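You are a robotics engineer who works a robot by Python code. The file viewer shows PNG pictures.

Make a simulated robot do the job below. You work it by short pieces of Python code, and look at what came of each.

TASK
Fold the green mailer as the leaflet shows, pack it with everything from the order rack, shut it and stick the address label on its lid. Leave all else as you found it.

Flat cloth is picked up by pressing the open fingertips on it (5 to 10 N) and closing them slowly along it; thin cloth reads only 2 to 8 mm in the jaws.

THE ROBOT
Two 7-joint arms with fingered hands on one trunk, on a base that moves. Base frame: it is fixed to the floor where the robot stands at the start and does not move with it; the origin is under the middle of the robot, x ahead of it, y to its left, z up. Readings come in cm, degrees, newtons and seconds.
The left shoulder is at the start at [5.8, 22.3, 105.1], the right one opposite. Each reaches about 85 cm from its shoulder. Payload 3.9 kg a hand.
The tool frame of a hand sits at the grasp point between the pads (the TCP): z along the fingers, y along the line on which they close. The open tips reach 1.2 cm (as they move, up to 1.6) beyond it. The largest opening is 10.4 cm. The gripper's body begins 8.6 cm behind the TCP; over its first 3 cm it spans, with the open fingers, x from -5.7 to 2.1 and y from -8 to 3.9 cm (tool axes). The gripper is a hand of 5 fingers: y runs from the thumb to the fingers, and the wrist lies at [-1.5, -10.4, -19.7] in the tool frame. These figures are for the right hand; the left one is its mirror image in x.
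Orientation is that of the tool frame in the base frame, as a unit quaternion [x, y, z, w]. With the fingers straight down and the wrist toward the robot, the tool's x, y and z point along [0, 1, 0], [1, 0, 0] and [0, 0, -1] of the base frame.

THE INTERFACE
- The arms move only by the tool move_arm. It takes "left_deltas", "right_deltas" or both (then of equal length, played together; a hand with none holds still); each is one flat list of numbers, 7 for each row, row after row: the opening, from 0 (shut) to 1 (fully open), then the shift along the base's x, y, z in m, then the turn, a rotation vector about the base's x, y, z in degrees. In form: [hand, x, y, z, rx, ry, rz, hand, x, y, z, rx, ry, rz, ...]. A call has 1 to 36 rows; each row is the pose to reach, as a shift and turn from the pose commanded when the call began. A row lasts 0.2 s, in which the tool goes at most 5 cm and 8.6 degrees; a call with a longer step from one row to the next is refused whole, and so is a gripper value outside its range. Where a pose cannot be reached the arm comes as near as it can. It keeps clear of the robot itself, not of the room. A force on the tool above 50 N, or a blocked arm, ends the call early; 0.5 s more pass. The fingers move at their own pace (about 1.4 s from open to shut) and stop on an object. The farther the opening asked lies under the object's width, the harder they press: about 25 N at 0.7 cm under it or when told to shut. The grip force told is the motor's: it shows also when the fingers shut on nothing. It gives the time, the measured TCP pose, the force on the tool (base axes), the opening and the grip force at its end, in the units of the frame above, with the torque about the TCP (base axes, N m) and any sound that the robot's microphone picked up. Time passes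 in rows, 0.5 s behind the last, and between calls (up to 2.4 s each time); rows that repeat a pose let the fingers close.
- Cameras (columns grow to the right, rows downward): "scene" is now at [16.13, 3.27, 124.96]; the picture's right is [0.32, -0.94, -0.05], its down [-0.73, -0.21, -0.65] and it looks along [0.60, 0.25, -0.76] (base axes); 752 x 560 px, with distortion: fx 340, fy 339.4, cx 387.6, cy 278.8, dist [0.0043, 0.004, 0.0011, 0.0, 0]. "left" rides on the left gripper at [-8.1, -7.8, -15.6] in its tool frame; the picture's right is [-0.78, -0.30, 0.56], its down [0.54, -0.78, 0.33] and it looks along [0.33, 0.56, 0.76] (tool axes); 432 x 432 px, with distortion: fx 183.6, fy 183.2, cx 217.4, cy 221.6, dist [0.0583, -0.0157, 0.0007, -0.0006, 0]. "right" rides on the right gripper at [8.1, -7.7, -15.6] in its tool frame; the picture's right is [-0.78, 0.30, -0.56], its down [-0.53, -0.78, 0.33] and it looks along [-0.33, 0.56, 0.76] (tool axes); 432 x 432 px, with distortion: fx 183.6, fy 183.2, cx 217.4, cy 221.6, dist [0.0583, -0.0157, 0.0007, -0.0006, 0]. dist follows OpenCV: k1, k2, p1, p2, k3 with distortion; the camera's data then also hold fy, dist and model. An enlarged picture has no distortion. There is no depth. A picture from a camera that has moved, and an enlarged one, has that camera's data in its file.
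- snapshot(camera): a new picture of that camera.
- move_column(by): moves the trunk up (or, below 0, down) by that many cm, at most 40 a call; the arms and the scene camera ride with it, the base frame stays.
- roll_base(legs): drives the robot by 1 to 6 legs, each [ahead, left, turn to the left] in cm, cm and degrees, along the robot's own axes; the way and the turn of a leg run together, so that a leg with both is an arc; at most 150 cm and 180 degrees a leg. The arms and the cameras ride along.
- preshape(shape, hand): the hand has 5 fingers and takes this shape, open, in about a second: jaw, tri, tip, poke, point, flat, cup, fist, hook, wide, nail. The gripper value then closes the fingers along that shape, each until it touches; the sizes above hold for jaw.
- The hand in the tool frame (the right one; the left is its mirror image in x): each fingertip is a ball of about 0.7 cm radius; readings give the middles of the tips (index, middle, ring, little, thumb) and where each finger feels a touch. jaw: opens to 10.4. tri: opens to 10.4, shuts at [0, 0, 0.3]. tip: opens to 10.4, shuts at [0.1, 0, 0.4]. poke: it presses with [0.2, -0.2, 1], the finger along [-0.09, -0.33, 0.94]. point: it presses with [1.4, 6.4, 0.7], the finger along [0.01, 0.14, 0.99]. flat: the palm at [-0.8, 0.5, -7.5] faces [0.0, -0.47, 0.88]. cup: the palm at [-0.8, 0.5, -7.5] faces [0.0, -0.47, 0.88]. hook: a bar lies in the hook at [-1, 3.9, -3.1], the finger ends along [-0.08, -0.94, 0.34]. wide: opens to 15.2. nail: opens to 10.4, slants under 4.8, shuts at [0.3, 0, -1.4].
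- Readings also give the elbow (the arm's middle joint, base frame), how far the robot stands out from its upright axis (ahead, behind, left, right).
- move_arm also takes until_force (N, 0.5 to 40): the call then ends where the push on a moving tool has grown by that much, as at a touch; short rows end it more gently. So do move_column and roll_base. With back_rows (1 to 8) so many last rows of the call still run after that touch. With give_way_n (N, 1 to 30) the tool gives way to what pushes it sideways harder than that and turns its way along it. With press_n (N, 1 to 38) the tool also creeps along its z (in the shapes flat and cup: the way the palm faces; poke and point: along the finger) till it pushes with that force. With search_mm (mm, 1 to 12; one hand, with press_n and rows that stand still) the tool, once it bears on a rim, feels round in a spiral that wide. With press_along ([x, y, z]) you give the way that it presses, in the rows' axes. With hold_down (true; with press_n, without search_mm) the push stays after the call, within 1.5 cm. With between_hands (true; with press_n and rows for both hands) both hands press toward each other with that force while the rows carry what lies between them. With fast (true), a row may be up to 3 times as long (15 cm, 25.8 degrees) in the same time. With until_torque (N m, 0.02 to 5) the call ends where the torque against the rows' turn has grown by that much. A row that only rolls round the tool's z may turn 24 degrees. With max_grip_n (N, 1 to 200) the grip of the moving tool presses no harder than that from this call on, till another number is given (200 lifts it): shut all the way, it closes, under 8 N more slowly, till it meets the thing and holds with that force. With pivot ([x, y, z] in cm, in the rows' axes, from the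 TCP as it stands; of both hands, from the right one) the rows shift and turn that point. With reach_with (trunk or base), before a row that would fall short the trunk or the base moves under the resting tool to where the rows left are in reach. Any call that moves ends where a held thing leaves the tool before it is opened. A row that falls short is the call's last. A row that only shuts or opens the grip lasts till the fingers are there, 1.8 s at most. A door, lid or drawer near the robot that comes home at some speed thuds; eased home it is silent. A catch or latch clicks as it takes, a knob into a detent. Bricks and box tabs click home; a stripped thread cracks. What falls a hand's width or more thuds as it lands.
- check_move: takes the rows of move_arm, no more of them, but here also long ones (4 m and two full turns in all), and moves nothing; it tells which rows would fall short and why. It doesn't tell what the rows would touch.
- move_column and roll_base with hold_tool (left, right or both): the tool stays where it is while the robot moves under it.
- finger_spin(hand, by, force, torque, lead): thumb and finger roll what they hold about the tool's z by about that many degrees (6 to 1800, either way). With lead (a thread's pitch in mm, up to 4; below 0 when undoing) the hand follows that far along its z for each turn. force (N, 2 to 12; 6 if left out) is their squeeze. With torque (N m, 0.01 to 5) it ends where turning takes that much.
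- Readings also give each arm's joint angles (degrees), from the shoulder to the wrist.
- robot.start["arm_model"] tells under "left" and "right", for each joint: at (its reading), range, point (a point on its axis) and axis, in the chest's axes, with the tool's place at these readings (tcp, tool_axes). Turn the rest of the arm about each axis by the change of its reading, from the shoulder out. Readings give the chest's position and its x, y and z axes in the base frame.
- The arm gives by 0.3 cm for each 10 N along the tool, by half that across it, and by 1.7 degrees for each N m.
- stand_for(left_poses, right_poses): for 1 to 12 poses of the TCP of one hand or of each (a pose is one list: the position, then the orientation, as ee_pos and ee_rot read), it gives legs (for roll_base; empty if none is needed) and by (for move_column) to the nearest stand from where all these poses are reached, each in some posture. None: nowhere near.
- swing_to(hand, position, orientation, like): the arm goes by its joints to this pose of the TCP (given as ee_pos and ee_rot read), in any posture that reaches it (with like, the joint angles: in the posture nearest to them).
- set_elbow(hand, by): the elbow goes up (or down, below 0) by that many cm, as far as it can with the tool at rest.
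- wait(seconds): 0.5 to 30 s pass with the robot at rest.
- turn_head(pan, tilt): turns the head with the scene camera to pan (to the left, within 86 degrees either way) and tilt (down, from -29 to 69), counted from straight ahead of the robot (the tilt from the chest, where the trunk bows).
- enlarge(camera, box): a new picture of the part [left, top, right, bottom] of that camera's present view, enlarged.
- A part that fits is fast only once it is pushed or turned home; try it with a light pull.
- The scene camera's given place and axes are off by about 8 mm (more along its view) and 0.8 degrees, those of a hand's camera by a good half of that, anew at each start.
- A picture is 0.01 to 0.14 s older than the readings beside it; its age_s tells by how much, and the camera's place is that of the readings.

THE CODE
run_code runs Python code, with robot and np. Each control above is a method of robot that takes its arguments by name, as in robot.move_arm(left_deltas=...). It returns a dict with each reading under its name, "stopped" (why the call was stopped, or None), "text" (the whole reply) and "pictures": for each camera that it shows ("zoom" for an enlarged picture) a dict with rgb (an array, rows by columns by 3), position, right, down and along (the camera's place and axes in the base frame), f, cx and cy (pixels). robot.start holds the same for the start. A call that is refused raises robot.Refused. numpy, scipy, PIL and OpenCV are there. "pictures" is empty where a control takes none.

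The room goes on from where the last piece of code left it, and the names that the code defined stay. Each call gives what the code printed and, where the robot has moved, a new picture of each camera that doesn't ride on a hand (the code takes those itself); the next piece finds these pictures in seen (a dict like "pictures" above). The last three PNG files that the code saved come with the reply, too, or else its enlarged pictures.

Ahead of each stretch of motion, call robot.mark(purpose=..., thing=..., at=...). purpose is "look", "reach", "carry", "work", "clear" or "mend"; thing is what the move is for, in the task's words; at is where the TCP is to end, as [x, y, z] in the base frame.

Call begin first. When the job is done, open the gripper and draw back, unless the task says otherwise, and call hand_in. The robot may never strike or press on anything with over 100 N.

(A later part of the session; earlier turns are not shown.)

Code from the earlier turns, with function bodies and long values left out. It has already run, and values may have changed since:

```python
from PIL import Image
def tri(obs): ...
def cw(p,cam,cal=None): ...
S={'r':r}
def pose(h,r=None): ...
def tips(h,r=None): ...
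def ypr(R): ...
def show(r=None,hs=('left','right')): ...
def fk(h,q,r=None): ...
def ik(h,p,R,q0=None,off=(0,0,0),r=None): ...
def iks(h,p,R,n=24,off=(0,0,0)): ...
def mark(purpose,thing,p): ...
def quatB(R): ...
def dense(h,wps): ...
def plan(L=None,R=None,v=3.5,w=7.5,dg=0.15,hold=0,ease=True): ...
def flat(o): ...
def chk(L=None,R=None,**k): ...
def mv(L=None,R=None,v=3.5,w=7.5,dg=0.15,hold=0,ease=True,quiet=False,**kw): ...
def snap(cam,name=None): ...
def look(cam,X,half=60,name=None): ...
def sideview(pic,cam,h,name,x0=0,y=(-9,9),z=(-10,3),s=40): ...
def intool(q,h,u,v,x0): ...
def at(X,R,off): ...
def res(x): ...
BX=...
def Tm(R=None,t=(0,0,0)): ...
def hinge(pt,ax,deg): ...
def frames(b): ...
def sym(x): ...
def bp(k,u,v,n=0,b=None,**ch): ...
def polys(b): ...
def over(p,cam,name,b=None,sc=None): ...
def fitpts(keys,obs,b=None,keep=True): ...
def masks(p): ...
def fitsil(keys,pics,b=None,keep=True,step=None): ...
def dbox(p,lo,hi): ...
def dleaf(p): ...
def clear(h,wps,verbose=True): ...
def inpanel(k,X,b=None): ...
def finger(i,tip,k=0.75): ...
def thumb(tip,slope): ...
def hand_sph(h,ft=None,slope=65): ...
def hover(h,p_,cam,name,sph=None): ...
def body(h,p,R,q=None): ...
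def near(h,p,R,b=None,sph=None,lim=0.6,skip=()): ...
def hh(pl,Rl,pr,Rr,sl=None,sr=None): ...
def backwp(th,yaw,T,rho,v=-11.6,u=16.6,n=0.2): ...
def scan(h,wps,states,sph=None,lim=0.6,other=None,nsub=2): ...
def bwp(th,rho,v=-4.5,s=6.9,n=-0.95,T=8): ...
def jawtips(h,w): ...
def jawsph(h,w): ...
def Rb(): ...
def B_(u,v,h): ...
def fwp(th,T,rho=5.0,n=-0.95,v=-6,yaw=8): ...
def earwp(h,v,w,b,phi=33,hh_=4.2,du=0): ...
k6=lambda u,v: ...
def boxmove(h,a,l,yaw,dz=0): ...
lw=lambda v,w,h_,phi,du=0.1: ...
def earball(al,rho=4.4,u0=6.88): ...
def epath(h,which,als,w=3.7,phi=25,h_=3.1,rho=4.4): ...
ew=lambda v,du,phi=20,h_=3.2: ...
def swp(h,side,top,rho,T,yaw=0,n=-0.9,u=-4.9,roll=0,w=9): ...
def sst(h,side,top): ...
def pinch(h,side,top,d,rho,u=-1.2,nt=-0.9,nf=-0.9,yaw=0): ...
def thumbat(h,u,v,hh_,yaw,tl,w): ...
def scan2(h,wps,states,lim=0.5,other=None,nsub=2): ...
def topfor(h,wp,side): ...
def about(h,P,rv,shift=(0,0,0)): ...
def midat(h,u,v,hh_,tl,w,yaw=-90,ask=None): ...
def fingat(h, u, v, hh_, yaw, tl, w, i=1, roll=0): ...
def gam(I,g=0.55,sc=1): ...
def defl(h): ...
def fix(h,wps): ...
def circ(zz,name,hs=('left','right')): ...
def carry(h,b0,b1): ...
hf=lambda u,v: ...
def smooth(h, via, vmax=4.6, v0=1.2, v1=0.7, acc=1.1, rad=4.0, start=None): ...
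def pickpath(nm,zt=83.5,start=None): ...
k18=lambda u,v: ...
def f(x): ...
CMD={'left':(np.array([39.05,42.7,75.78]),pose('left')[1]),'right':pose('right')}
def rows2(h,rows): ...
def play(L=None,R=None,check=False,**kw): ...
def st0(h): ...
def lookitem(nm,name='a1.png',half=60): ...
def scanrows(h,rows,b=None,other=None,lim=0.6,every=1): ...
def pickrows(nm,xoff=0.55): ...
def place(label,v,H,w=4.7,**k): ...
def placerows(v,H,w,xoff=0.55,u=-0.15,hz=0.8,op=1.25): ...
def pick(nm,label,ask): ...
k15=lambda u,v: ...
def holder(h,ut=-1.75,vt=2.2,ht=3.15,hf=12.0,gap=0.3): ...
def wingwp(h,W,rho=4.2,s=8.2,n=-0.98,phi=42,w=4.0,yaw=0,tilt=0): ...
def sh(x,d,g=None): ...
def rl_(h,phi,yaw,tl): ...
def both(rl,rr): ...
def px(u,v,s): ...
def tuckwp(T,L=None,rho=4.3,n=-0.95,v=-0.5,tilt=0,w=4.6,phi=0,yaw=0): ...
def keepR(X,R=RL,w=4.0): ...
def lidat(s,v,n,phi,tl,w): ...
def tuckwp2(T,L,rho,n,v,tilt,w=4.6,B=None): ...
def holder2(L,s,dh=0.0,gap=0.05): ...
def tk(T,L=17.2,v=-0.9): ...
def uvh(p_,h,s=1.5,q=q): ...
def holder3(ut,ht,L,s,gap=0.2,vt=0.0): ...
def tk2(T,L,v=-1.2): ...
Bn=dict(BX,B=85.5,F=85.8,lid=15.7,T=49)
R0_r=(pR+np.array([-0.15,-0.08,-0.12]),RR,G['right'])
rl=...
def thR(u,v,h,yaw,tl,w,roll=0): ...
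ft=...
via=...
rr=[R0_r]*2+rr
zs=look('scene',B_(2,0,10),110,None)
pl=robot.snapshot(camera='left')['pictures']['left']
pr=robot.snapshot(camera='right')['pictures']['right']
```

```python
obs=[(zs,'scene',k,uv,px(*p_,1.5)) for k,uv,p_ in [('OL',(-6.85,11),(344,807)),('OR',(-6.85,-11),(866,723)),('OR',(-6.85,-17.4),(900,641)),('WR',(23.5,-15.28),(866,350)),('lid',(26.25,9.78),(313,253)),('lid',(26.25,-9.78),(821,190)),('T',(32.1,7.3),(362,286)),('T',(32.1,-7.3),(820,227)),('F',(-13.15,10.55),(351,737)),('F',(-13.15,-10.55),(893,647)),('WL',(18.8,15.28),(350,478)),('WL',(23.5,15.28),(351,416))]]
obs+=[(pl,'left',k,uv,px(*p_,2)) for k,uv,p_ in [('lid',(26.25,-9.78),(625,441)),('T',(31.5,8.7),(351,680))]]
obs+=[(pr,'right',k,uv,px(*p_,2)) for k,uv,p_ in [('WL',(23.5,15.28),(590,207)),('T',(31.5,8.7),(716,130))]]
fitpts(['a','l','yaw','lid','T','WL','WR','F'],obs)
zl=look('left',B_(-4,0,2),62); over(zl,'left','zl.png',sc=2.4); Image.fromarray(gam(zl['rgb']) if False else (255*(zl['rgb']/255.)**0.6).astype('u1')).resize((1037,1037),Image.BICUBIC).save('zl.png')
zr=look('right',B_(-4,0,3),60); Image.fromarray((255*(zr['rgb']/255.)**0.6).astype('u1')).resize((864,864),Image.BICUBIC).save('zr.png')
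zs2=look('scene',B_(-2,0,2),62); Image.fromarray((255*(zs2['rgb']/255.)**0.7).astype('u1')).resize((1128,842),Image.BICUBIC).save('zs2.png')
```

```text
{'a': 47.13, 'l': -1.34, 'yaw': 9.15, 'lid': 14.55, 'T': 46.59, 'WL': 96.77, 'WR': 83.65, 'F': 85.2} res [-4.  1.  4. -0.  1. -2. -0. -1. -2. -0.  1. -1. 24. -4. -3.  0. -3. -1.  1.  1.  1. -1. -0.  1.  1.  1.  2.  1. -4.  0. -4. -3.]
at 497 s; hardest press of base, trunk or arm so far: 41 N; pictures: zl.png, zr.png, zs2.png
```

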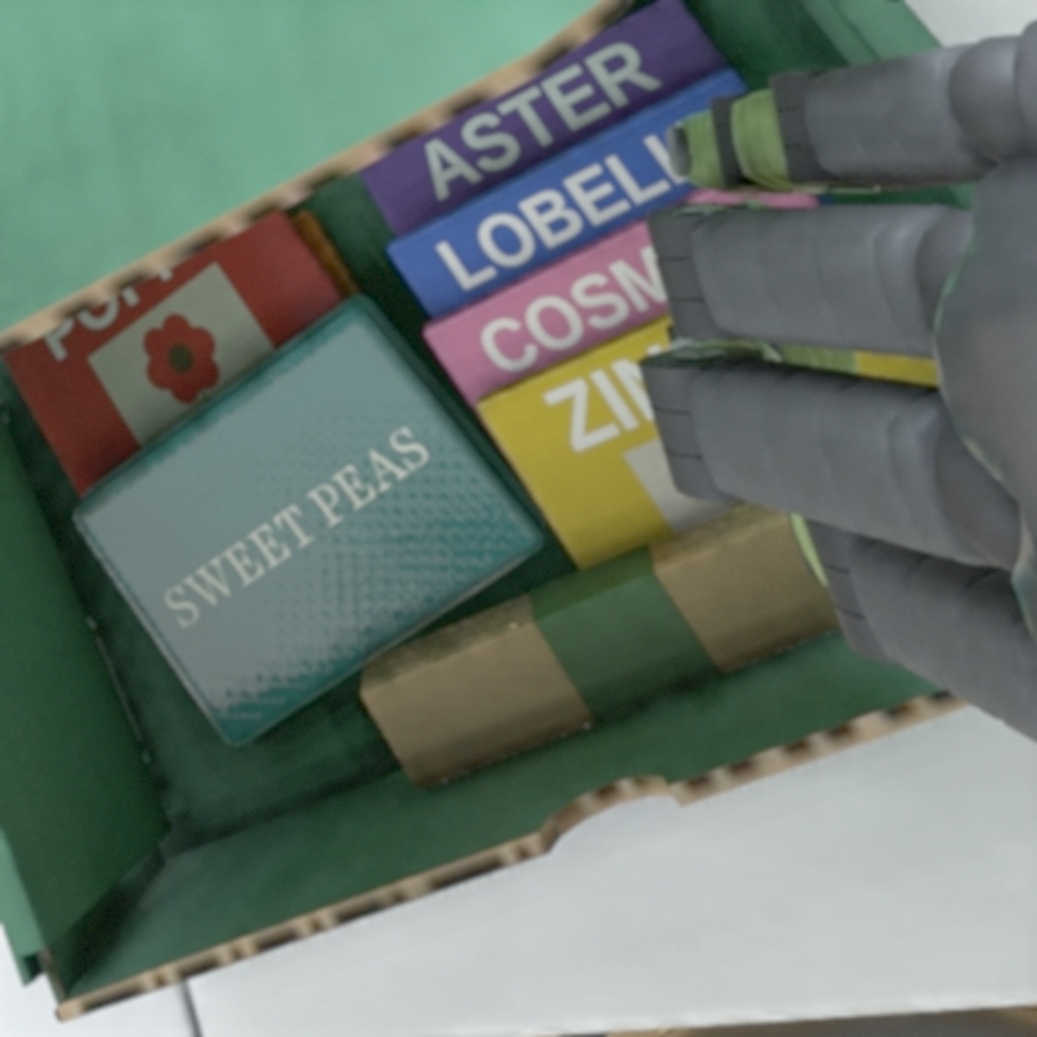

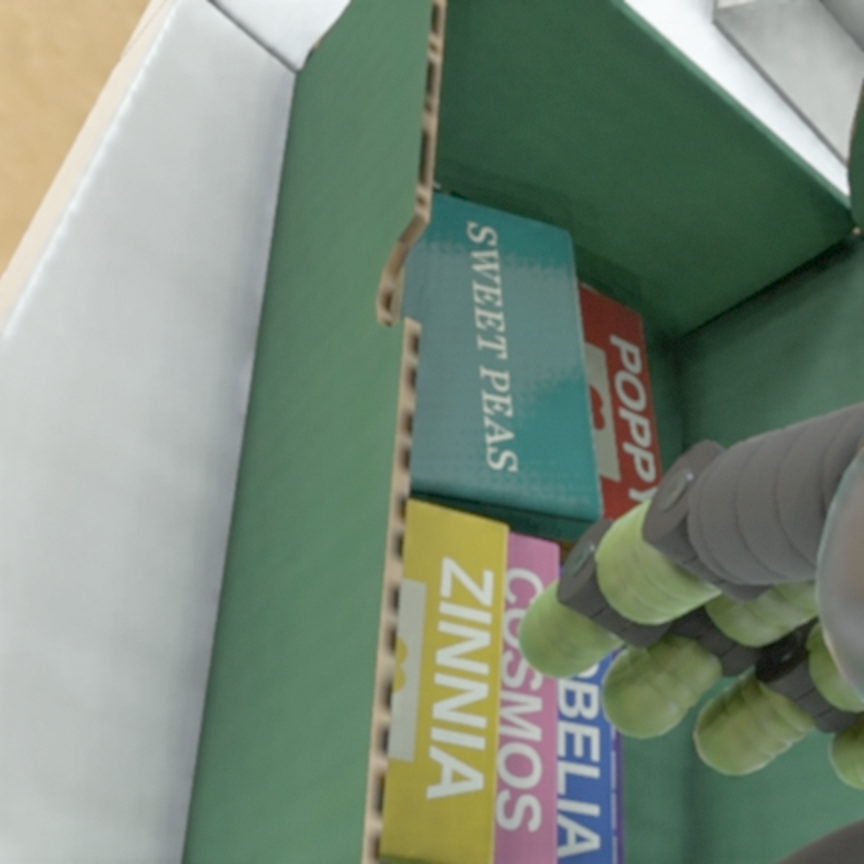

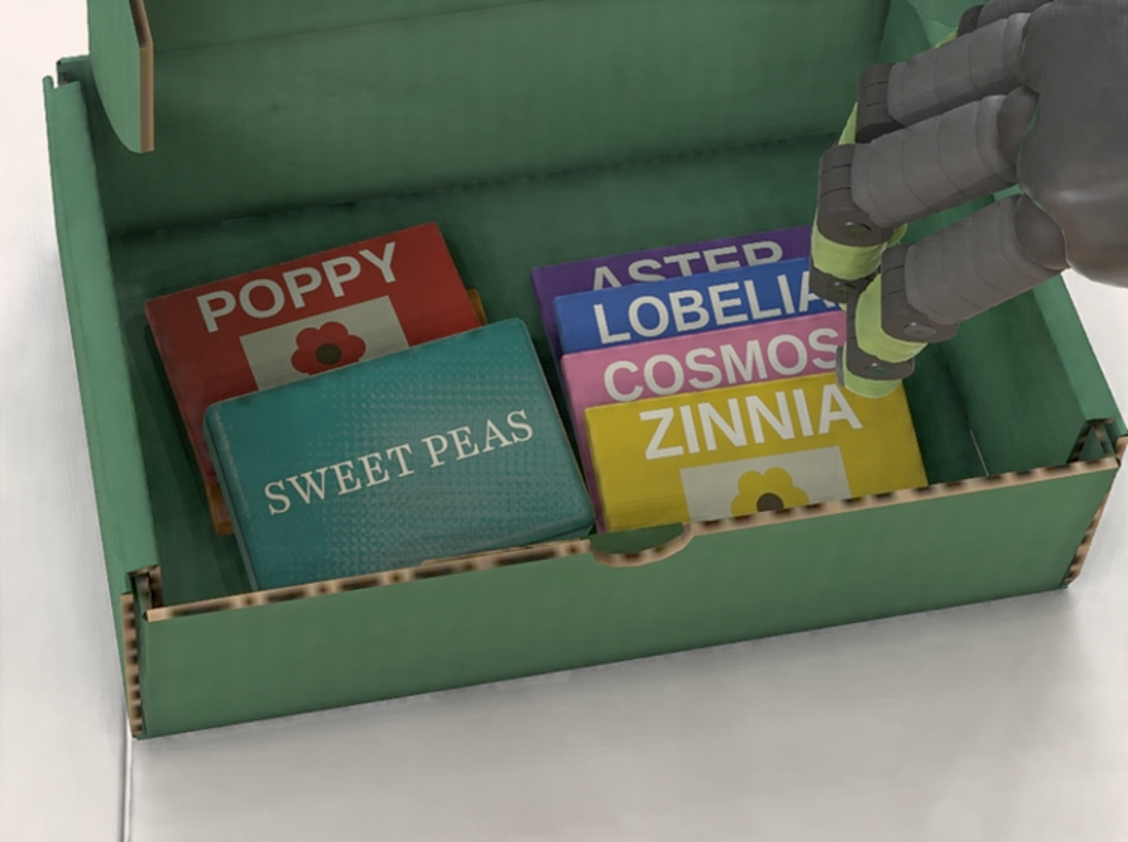

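```python
qs,ql,qr=cw(zs2,'scene'),cw(zl,'left'),cw(zr,'right')
def T3(name,s=None,l=None,r=None):
    o=[]
    if s: o.append((qs,*px(*s,1.5)))
    if l: o.append((ql,*px(*l,2.4)))
    if r: o.append((qr,*px(*r,2.0)))
    X,res=tri(o); print(name,inpanel('base',X).round(2),[x.tolist() for x in res])
T3('zinnia rl',(585,410),(478,400),(508,525)); T3('cosmos rl',(562,356),(424,325),(558,543)); T3('lobelia rl',(555,298),(388,243)); T3('aster rl',(532,268),(360,175))
T3('tin rl',(208,408),(76,510),(570,232)); T3('tin rr',(522,320),(362,295),(600,515)); T3('tin fr',(594,520),(542,543)); T3('bundle rl',(422,563),(362,688))
T3('notch r',(688,525),(680,790),(412,320)); T3('notch l',(592,541),(550,835),(425,215)); T3('poppy rl',(146,300),None,(640,315)); T3('floor rear left',(108,240),None,(682,340))
for h in (1.8,2.4,3.0): print(h,[uvh(p_,h,2.4,ql)[:2].tolist() for p_ in ((362,688),(425,787),(725,672),(660,565),(235,743))])
print(uvh((165,845),0,2.4,ql))
```

```text
zinnia rl [-1.61 -0.6   2.18] [[0.3, -5.4], [1.0, -2.6], [-5.3, -4.2]]
cosmos rl [-0.09 -0.4   2.14] [[-0.1, -4.9], [1.3, -2.0], [-4.3, -3.5]]
lobelia rl [ 1.44 -0.54  2.05] [[-1.9, -1.1], [1.7, 0.4]]
aster rl [ 3.02 -0.47  0.97] [[-0.2, -0.1], [0.2, 0.0]]
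tin rl [-0.39  8.12  2.7 ] [[0.1, -5.4], [1.1, -2.9], [-4.4, -4.1]]
tin rr [0.78 0.39 2.6 ] [[-0.1, -5.5], [0.6, 0.0], [-3.9, -1.3]]
tin fr [-4.25 -0.12  1.59] [[-1.9, -1.0], [1.7, 0.5]]
bundle rl [-5.2   4.12  2.61] [[-1.7, -1.1], [1.5, 0.5]]
notch r [-7.35 -1.15  6.45] [[2.0, -2.5], [-1.4, -5.6], [-4.9, -5.9]]
notch l [-7.37  0.99  6.57] [[0.5, -4.3], [-0.2, -4.1], [-5.5, -4.9]]
poppy rl [3.89 9.   1.03] [[0.6, -5.4], [-3.4, -1.1]]
floor rear left [6.08 9.65 0.63] [[0.8, -5.3], [-3.3, -1.1]]
1.8 [[-5.22, 4.45], [-6.96, 4.19], [-6.92, -1.82], [-5.18, -1.82], [-5.28, 7.41]]
2.4 [[-5.18, 4.25], [-6.89, 3.99], [-6.85, -1.93], [-5.13, -1.92], [-5.24, 7.16]]
3.0 [[-5.13, 4.04], [-6.82, 3.79], [-6.78, -2.03], [-5.09, -2.03], [-5.19, 6.91]]
[-6.57 10.61  0.  ]
at 497 s; hardest press of base, trunk or arm so far: 41 N; pictures: none, as the robot has not moved
```

```python
def ixp(u,h,roll,v=-2.9,yaw=84,tl=4,w=10.4): return fingat('right',u,v,h,yaw,tl,w,0,roll)
def gapF(x):
    p,R,g=x; best=9; M=np.linalg.inv(frames(BX)['F'])
    for n,c,r_ in jawsph('right',g*15.2):
        if not n.startswith('index'): continue
        y=(M@np.r_[p+R.apply(c),1])[:3]; dp=max(0,-13.15-y[0]); best=min(best,np.hypot(dp,y[2])-r_)
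    return best
from scipy.optimize import brentq
drag=[]; q=np.array(S['r']['right_joint angles'])
for u in (-5.8,-5.3,-4.8,-4.3,-3.8):
    ro=brentq(lambda r_:gapF(ixp(u,2.85,r_))-0.15,-45,5); x=ixp(u,2.85,ro); drag.append((u,ro)); q,e,_=ik('right',x[0],x[1],q)
    print(u,round(ro,1),q.round(),round(e,1),near('right',x[0],x[1],BX,jawsph('right',10.4),0.9),[inpanel('base',x[0]+x[1].apply(t)).round(1).tolist() for t in jawtips('right',10.4)[[1,4]]])
print(np.round(S['r']['right_fingertips'],2).tolist(), inpanel('base',tips('right')[0]).round(2))
```

```text
-5.8 -3.0 [  81.   41. -116.   78.  140.  -39.  -91.] 0.0 index/F:0.2in indextip/F:0.5in [[-4.1, -3.1, 2.9], [-6.5, -14.7, 2.2]]
-5.3 -10.7 [  81.   44. -116.   84.  137.  -31.  -93.] 0.0 index/F:0.2in [[-3.7, -3.1, 3.1], [-6.0, -14.7, 2.2]]
-4.8 -16.6 [  80.   46. -116.   88.  134.  -24.  -95.] 0.0 index/F:0.2in [[-3.2, -3.1, 3.3], [-5.5, -14.7, 2.3]]
-4.3 -22.7 [  79.   48. -116.   91.  131.  -17.  -97.] 0.0 index/F:0.2in [[-2.7, -3.1, 3.5], [-5.0, -14.7, 2.3]]
-3.8 -27.9 [  78.   49. -115.   93.  129.  -12. -100.] 0.0 index/F:0.2in [[-2.3, -3.1, 3.6], [-4.6, -14.7, 2.4]]
[[0.59, 4.73, 0.37], [-1.11, 4.63, 0.37], [-2.73, 4.75, 0.05], [-4.25, 4.99, -1.55], [0.02, -4.88, 0.28]] [-4.54 -5.82  6.91]
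at 497 s; hardest press of base, trunk or arm so far: 41 N; pictures: none, as the robot has not moved
```

```python
via=[ixp(-5.45,6.0,-4,v=-3.6,yaw=82,w=10.0),ixp(-5.75,3.25,-2.5)]
rr=smooth('right',via,start=st0('right'),vmax=1.8,v0=1.0,v1=0.5,rad=1.2); scanrows('right',rr,BX,None,0.6,1)
mark('mend','bundle and packets (back from the front wall)',via[-1][0])
r=play(None,rr); print([inpanel('base',t).round(2) for t in tips('right')])
zl=look('left',B_(-4,0,2),62); Image.fromarray((255*(zl['rgb']/255.)**0.6).astype('u1')).resize((1037,1037),Image.BICUBIC).save('zl.png')
```

```text
5 rows; worst (9.6, 'palm', 'table', 4) (99,) q [  81.   41. -116.   78.  140.  -40.  -91.]
    3: index/F:0.4in
    4: index/F:0.3in indextip/F:0.5in
t=498.6 stopped=None
 right: p [ 42.84 -10.69  76.76] ytr [93.33  4.05 -2.81] F [-0.46 -0.49  1.4 ] w 9.8 g 0.0 q [80.2, 41.6, -114.0, 78.5, 138.2, -40.4, -89.9] el [ 23.21 -37.08 112.33]
   right joints allow a turn about the tool's z of : [40.0, -110.0]
   hardest press of base, trunk or arm so far : 41 N
  off right [ 0.04  0.32 -0.1 ]
[array([-5.71, -2.7 ,  3.19]), array([-3.97, -2.87,  3.19]), array([-2.31, -2.98,  3.62]), array([-1.01, -3.46,  5.58]), array([ -6.24, -14.34,   2.48])]
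at 499 s; hardest press of base, trunk or arm so far: 41 N; pictures: scene, zl.png
```

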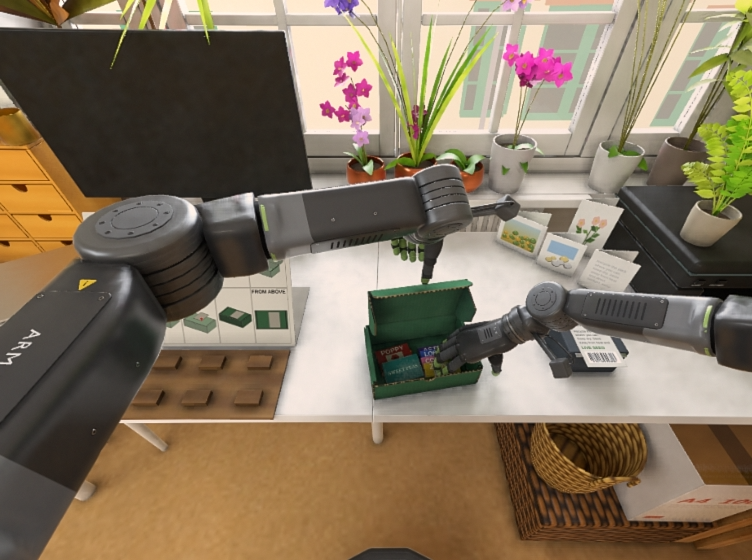

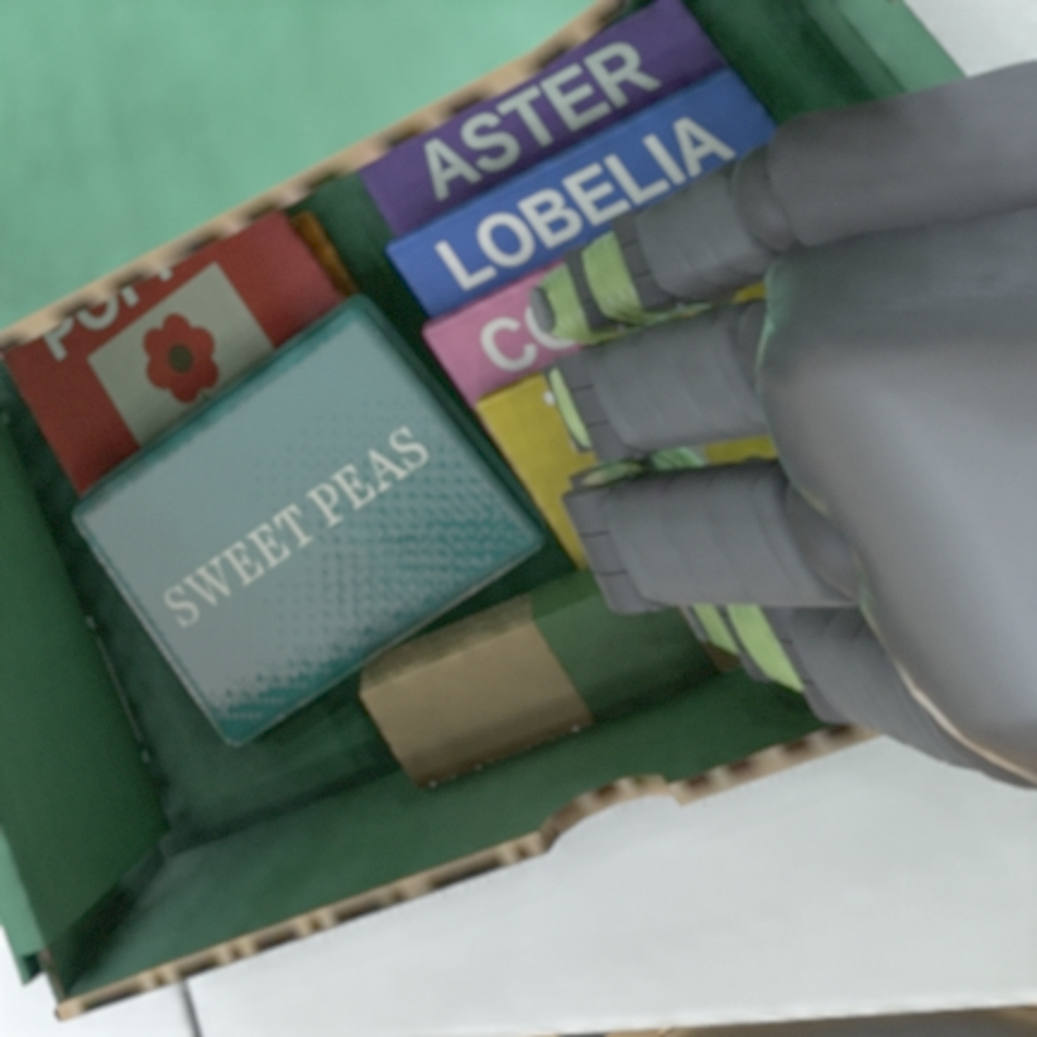

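```python
us=np.array([d[0] for d in drag]); rs=np.array([d[1] for d in drag])
rows=[st0('right')]*4+[ixp(u,3.25,float(np.interp(u,us,rs))) for u in (-5.55,-5.25,-4.95,-4.65,-4.35,-4.05,-3.8)]
mark('mend','bundle and packets (back from the front wall)',rows[-1][0])
r=play(None,rows,press_n=4,press_along=[0,0,-1]); print([inpanel('base',t).round(2) for t in tips('right')])
zl=look('left',B_(-3,0,2),66); Image.fromarray((255*(zl['rgb']/255.)**0.6).astype('u1')).resize((1037,1037),Image.BICUBIC).save('zl.png')
zs2=look('scene',B_(-2,0,2),62); over(dict(zs2,rgb=(255*(zs2['rgb']/255.)**0.7).astype('u1')),'scene','zs2.png',sc=1.5)
```

```text
t=501.4 stopped=None
 right: p [ 44.67 -10.37  76.54] ytr [ 93.29   4.11 -27.97] F [ 0.29 -0.09  5.6 ] w 10.37 g 0.0 q [75.1, 49.1, -111.9, 92.4, 124.7, -13.2, -96.3] el [ 19.73 -40.25 111.08]
   right_touch : [[0.56, 5.63, 0.99], None, None, None, None]
   right joints allow a turn about the tool's z of : [240.0, -210.0]
   hardest press of base, trunk or arm so far : 41 N
[array([-3.55, -2.91,  2.62]), array([-2.11, -2.89,  3.5 ]), array([-0.79, -3.01,  4.59]), array([-0.46, -3.43,  6.94]), array([ -4.44, -14.45,   2.43])]
at 502 s; hardest press of base, trunk or arm so far: 41 N; pictures: scene, zl.png, zs2.png
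```

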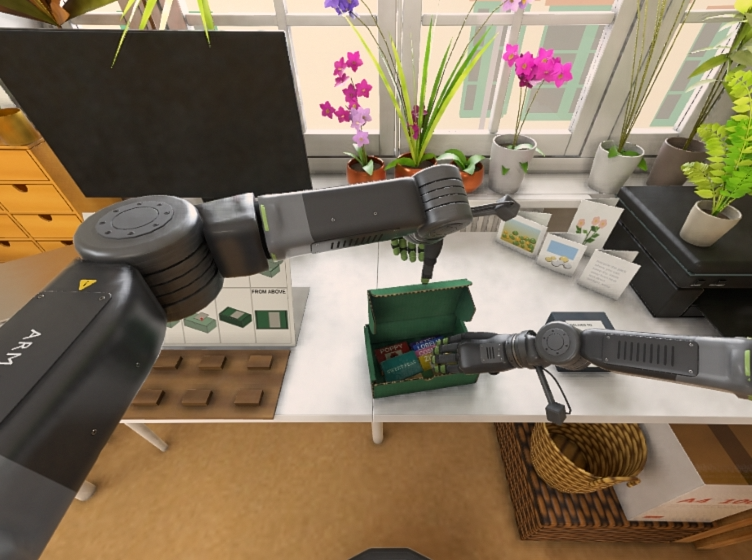

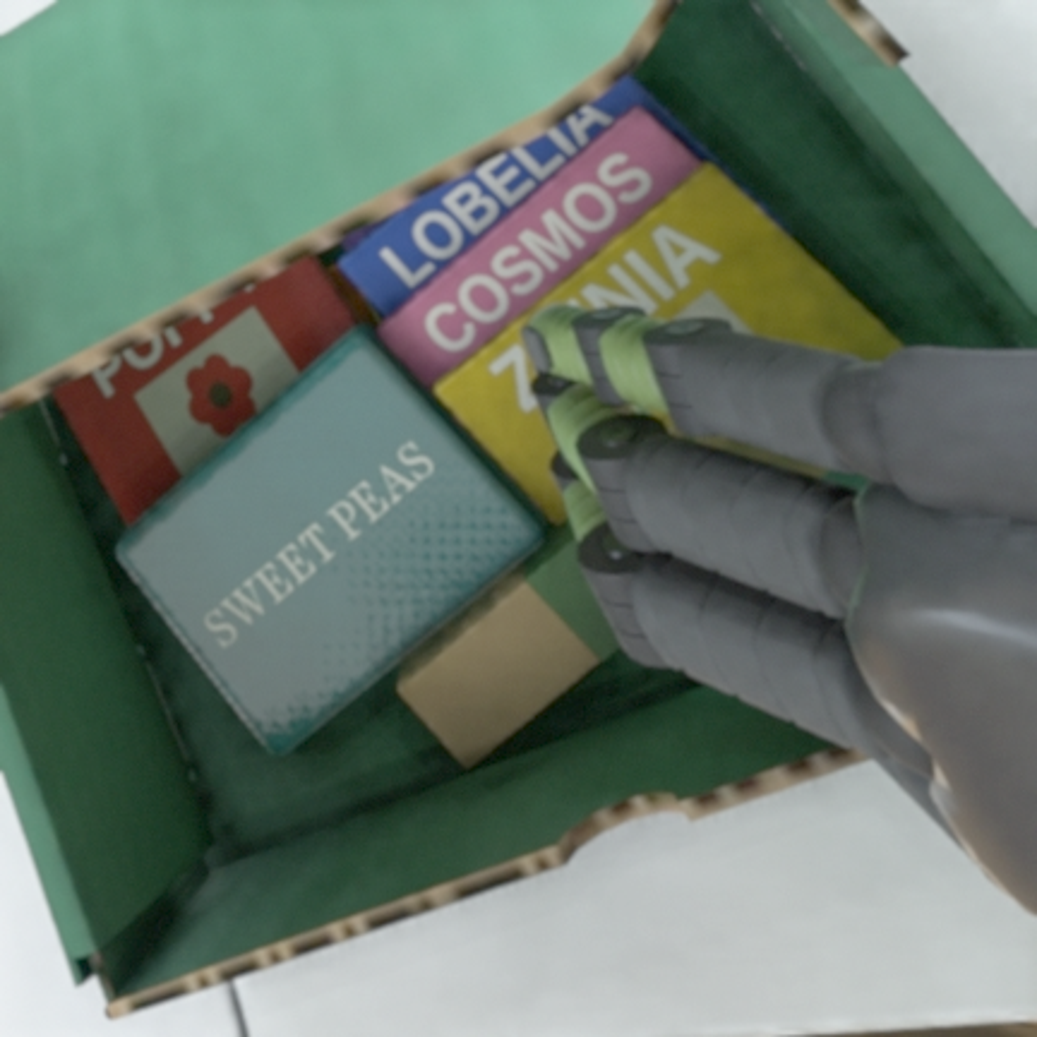

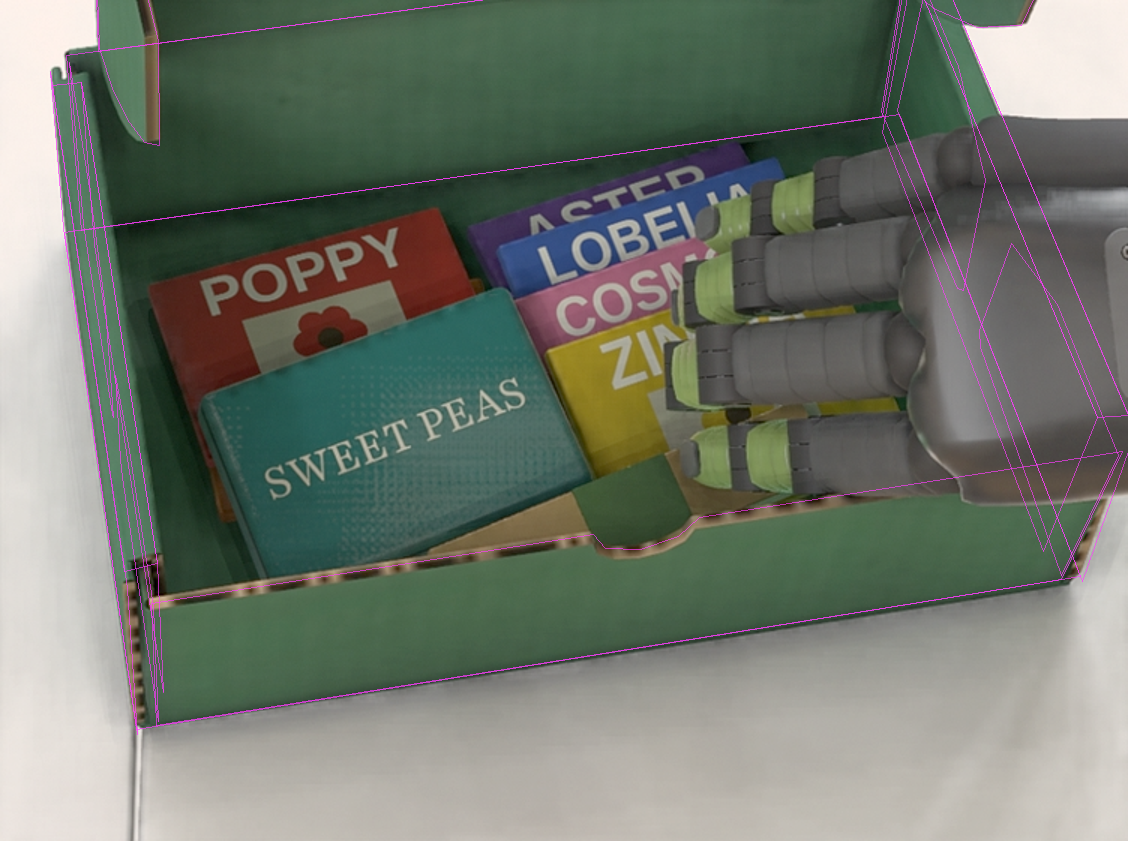

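```python
qs,ql=cw(zs2,'scene'),cw(zl,'left')
T3('bundle rl',(428,552),(400,688)); T3('band rl',(573,490),(527,578)); T3('tin fr',(590,476),(545,535)); T3('tin rl',(203,402),(118,550)); T3('zinnia rl',(546,352),(433,388))
for h in (1.1,1.5,2.0): print(h,[uvh(p_,h,2.4,ql)[:2].tolist() for p_ in ((470,768),(597,660),(400,688),(280,753))])
print('junction',uvh((210,862),0,2.4,ql),uvh((480,772),0,2.4,ql),uvh((690,690),0,2.4,ql))
print('poppy rl',uvh((150,285),1.15,1.5,qs),'aster rr',uvh((738,143),0.6,1.5,qs),'zinnia right',uvh((900,347),1.0,2.4,ql),uvh((712,163),2.2,2.4,ql))
```

```text
bundle rl [-4.66  4.05  2.04] [[-0.9, -0.6], [0.8, 0.3]]
band rl [-3.77  0.49  2.19] [[-0.9, -0.5], [0.8, 0.2]]
tin fr [-3.22 -0.12  1.66] [[0.2, 0.1], [-0.2, -0.0]]
tin rl [-0.28  8.53  2.62] [[-1.8, -1.6], [1.5, 0.6]]
zinnia rl [-0.04  0.26  2.13] [[-1.5, -0.9], [1.3, 0.3]]
1.1 [[-6.36, 3.8], [-5.49, 0.34], [-4.69, 4.39], [-4.95, 7.57]]
1.5 [[-6.32, 3.67], [-5.45, 0.25], [-4.67, 4.26], [-4.92, 7.4]]
2.0 [[-6.27, 3.51], [-5.42, 0.14], [-4.64, 4.09], [-4.89, 7.19]]
junction [-6.37 10.71  0.  ] [-6.59  3.99  0.  ] [-6.57 -0.77  0.  ]
poppy rl [4.03 9.14 1.15] aster rr [ 6.12 -6.41  0.6 ] zinnia right [-2.72 -7.98  1.  ] [ 1.47 -7.19  2.2 ]
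at 502 s; hardest press of base, trunk or arm so far: 41 N; pictures: none, as the robot has not moved
```

```python
def ixq(u,v,h,roll,yaw=94,tl=-11,w=5.0): return fingat('right',u,v,h,yaw,tl,w,0,roll)
drag2=[]; q=np.array(S['r']['right_joint angles'])
for u,v in ((-5.15,2.4),(-4.65,2.25),(-4.15,2.1),(-3.65,1.95)):
    ro=brentq(lambda r_:gapF(ixq(u,v,2.15,r_))-0.15,-45,8); x=ixq(u,v,2.15,ro); drag2.append((u,v,ro)); q,e,_=ik('right',x[0],x[1],q)
    print(u,round(ro,1),q.round(),round(e,1),near('right',x[0],x[1],BX,jawsph('right',5),0.9),[inpanel('base',x[0]+x[1].apply(t)).round(1).tolist() for t in jawtips('right',5)[[1,2,4]]])
CMD['right']=(pose('right')[0]-np.array([0,0,0.15]),pose('right')[1])
via=[ixp(-3.75,5.0,-24,v=-2.8),ixq(-4.2,-0.8,7.6,-20,yaw=88,tl=-8,w=8.5),ixq(-4.8,2.2,6.5,-15,w=5.2),ixq(-5.1,2.4,3.0,drag2[0][2])]
rr=smooth('right',via,start=st0('right'),vmax=2.6,v0=0.9,v1=0.6,rad=1.2); scanrows('right',rr,BX,pose('left'),0.9,1)
play(None,rr,check=True)
```

```text
-5.15 -8.6 [  92.   24. -128.   84.  120.  -30.  -68.] 0.0 index/F:0.2in wrist/T:0.4in [[-3.5, 2.6, 2.3], [-1.9, 2.8, 3.0], [-4.2, -3.8, 3.6]]
-4.65 -13.6 [  93.   24. -131.   87.  116.  -24.  -66.] 0.0 index/F:0.2in [[-3.0, 2.4, 2.5], [-1.5, 2.7, 3.3], [-3.7, -4.0, 3.6]]
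-4.15 -18.8 [  95.   24. -135.   90.  112.  -17.  -64.] 0.0 index/F:0.2in [[-2.6, 2.3, 2.6], [-1.1, 2.6, 3.5], [-3.2, -4.1, 3.7]]
-3.65 -24.4 [  99.   21. -144.   93.  109.   -5.  -60.] 0.0 index/F:0.1in [[-2.1, 2.2, 2.8], [-0.8, 2.5, 3.8], [-2.7, -4.3, 3.7]]
8 rows; worst (9.0, 'palm', 'table', 0) (3.2, 'thumb1', 'wrist') q [  94.   23. -131.   85.  124.  -29.  -69.]
    0: index/F:0.7in
    2: thumbtip/OR:0.8out thumbtip/SR:0.8out
    6: index/F:0.4in
    7: index/F:0.3in wrist/T:0.7in
8 rows: every row is in reach
right
at 505 s; hardest press of base, trunk or arm so far: 41 N; pictures: scene
```

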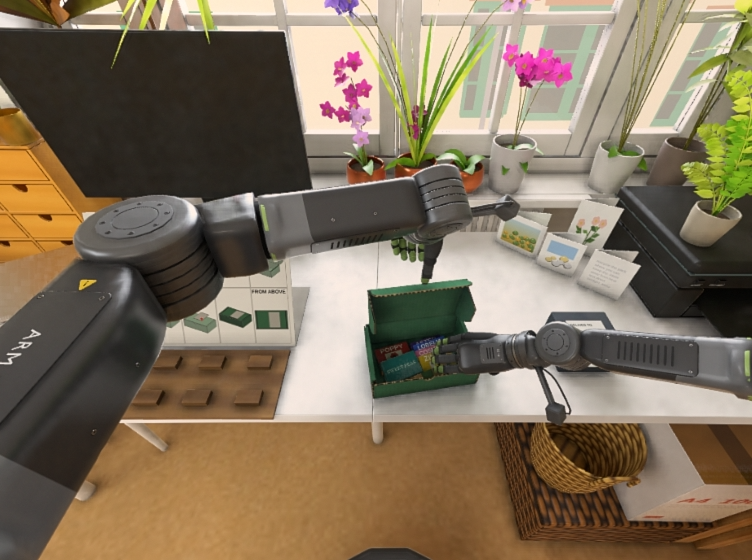

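```python
via=[ixp(-3.75,5.2,-24,v=-2.8),ixq(-4.2,-0.8,7.9,-20,yaw=87,tl=-8,w=8.5),ixq(-4.8,2.2,6.7,-15,yaw=90,w=5.2),ixq(-5.1,2.4,3.05,-9.5,yaw=91)]
rr=smooth('right',via,start=st0('right'),vmax=2.6,v0=0.9,v1=0.6,rad=1.2); scanrows('right',rr,BX,pose('left'),0.9,1)
mark('mend','bundle (back from the front wall)',via[-1][0])
r=play(None,rr); print([inpanel('base',t).round(2) for t in tips('right')])
zl=look('left',B_(-3,0,2),66); Image.fromarray((255*(zl['rgb']/255.)**0.6).astype('u1')).resize((1037,1037),Image.BICUBIC).save('zl.png')
zs2=look('scene',B_(-2,0,2),62); over(dict(zs2,rgb=(255*(zs2['rgb']/255.)**0.7).astype('u1')),'scene','zs2.png',sc=1.5)
zr=look('right',B_(-4,2,2),60); Image.fromarray((255*(zr['rgb']/255.)**0.6).astype('u1')).resize((864,864),Image.BICUBIC).save('zr.png')
```

```text
9 rows; worst (8.8, 'palm', 'table', 0) (3.8, 'thumb1', 'wrist') q [  96.   22. -134.   87.  124.  -25.  -65.]
    0: index/F:0.6in
    7: index/F:0.5in
    8: index/F:0.3in
t=506.9 stopped=None
 right: p [42.84 -2.82 77.7 ] ytr [ 99.97 -11.5   -9.6 ] F [0.11 0.38 0.2 ] w 4.68 g 0.1 q [88.9, 27.2, -122.3, 86.9, 107.6, -32.5, -57.0] el [ 27.67 -30.18 115.99]
   right joints allow a turn about the tool's z of : [10.0, -30.0]
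   hardest press of base, trunk or arm so far : 41 N
  off right [ 0.1  -0.11 -0.19]
[array([-5.  ,  2.16,  2.91]), array([-3.38,  2.34,  3.15]), array([-1.93,  2.55,  3.84]), array([-0.5 ,  3.16,  5.2 ]), array([-4.38, -3.8 ,  4.35])]
at 507 s; hardest press of base, trunk or arm so far: 41 N; pictures: scene, zl.png, zs2.png, zr.png
```

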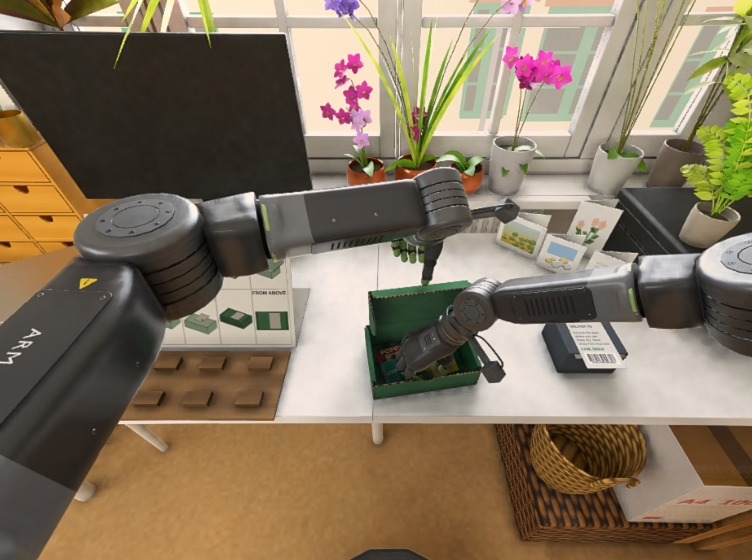

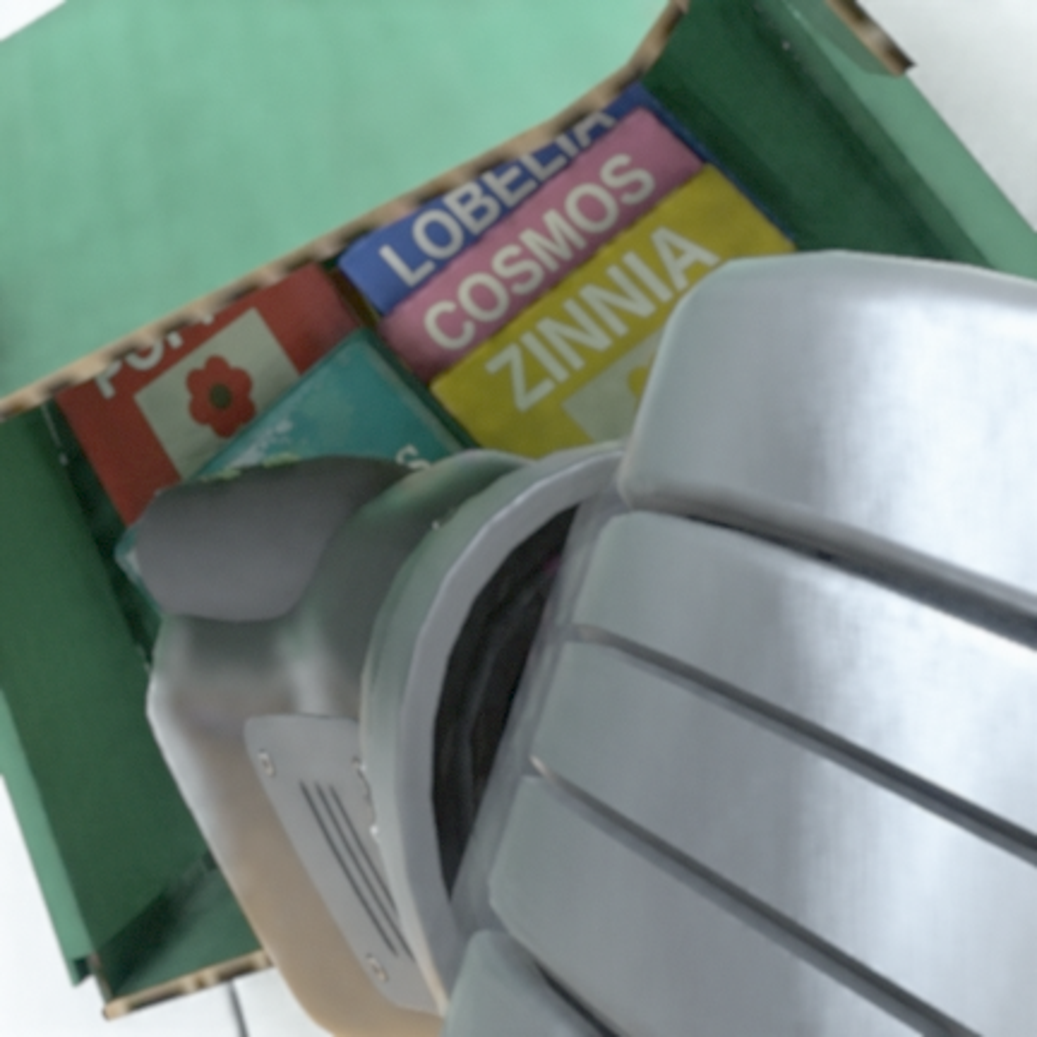

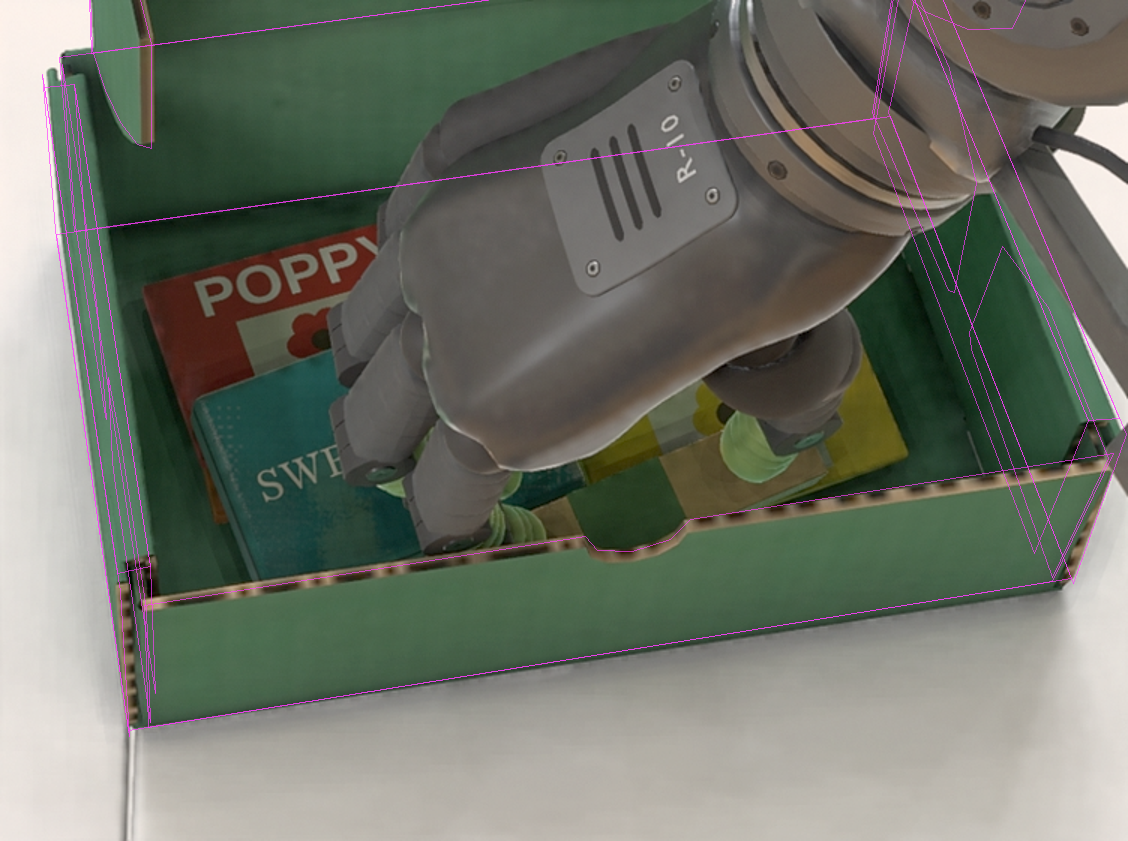

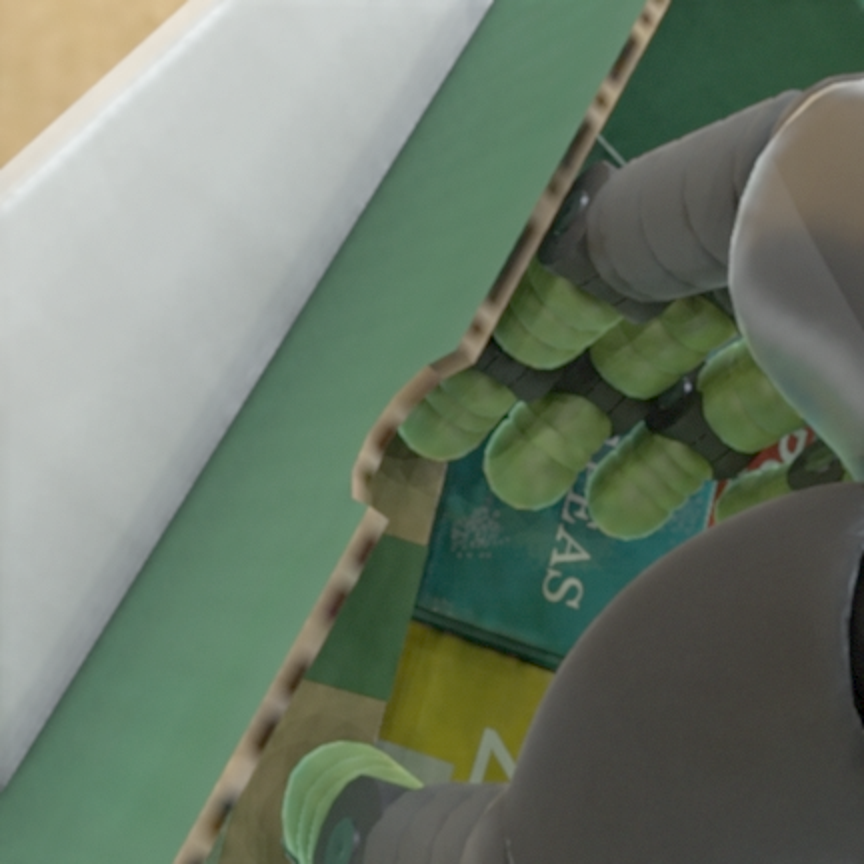

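```python
rows=[st0('right')]*5+[ixq(u,v,3.05,ro,yaw=91) for u,v,ro in ((-4.9,2.35,-11.5),(-4.65,2.25,-14),(-4.4,2.15,-16.5),(-4.15,2.1,-19),(-3.9,2.0,-21.7),(-3.7,1.95,-24))]
mark('mend','bundle (back from the front wall)',rows[-1][0])
r=play(None,rows,press_n=3.5,press_along=[0,0,-1]); print([inpanel('base',t).round(2) for t in tips('right')])
zl=look('left',B_(-3,0,2),66); Image.fromarray((255*(zl['rgb']/255.)**0.6).astype('u1')).resize((1037,1037),Image.BICUBIC).save('zl.png')
zs2=look('scene',B_(-2,0,2),62); over(dict(zs2,rgb=(255*(zs2['rgb']/255.)**0.7).astype('u1')),'scene','zs2.png',sc=1.5)
zr=look('right',B_(-4,2,2),60); Image.fromarray((255*(zr['rgb']/255.)**0.6).astype('u1')).resize((864,864),Image.BICUBIC).save('zr.png')
```

```text
t=509.7 stopped=None
 right: p [44.03 -2.81 77.47] ytr [ 99.82 -11.04 -24.13] F [-0.19  1.83  2.5 ] w 5.07 g 0.0 q [91.6, 28.8, -129.7, 94.3, 80.2, -16.7, -37.9] el [ 27.4  -30.91 117.13]
   right_touch : [[0.95, 3.42, 1.11], None, None, None, None]
   right joints allow a turn about the tool's z of : [0.0, 0.0]
   hardest press of base, trunk or arm so far : 41 N
[array([-3.73,  2.08,  2.63]), array([-2.18,  2.22,  3.23]), array([-0.95,  2.49,  4.25]), array([0.07, 3.13, 5.93]), array([-3.14, -4.17,  4.15])]
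at 510 s; hardest press of base, trunk or arm so far: 41 N; pictures: scene, zl.png, zs2.png, zr.png
```

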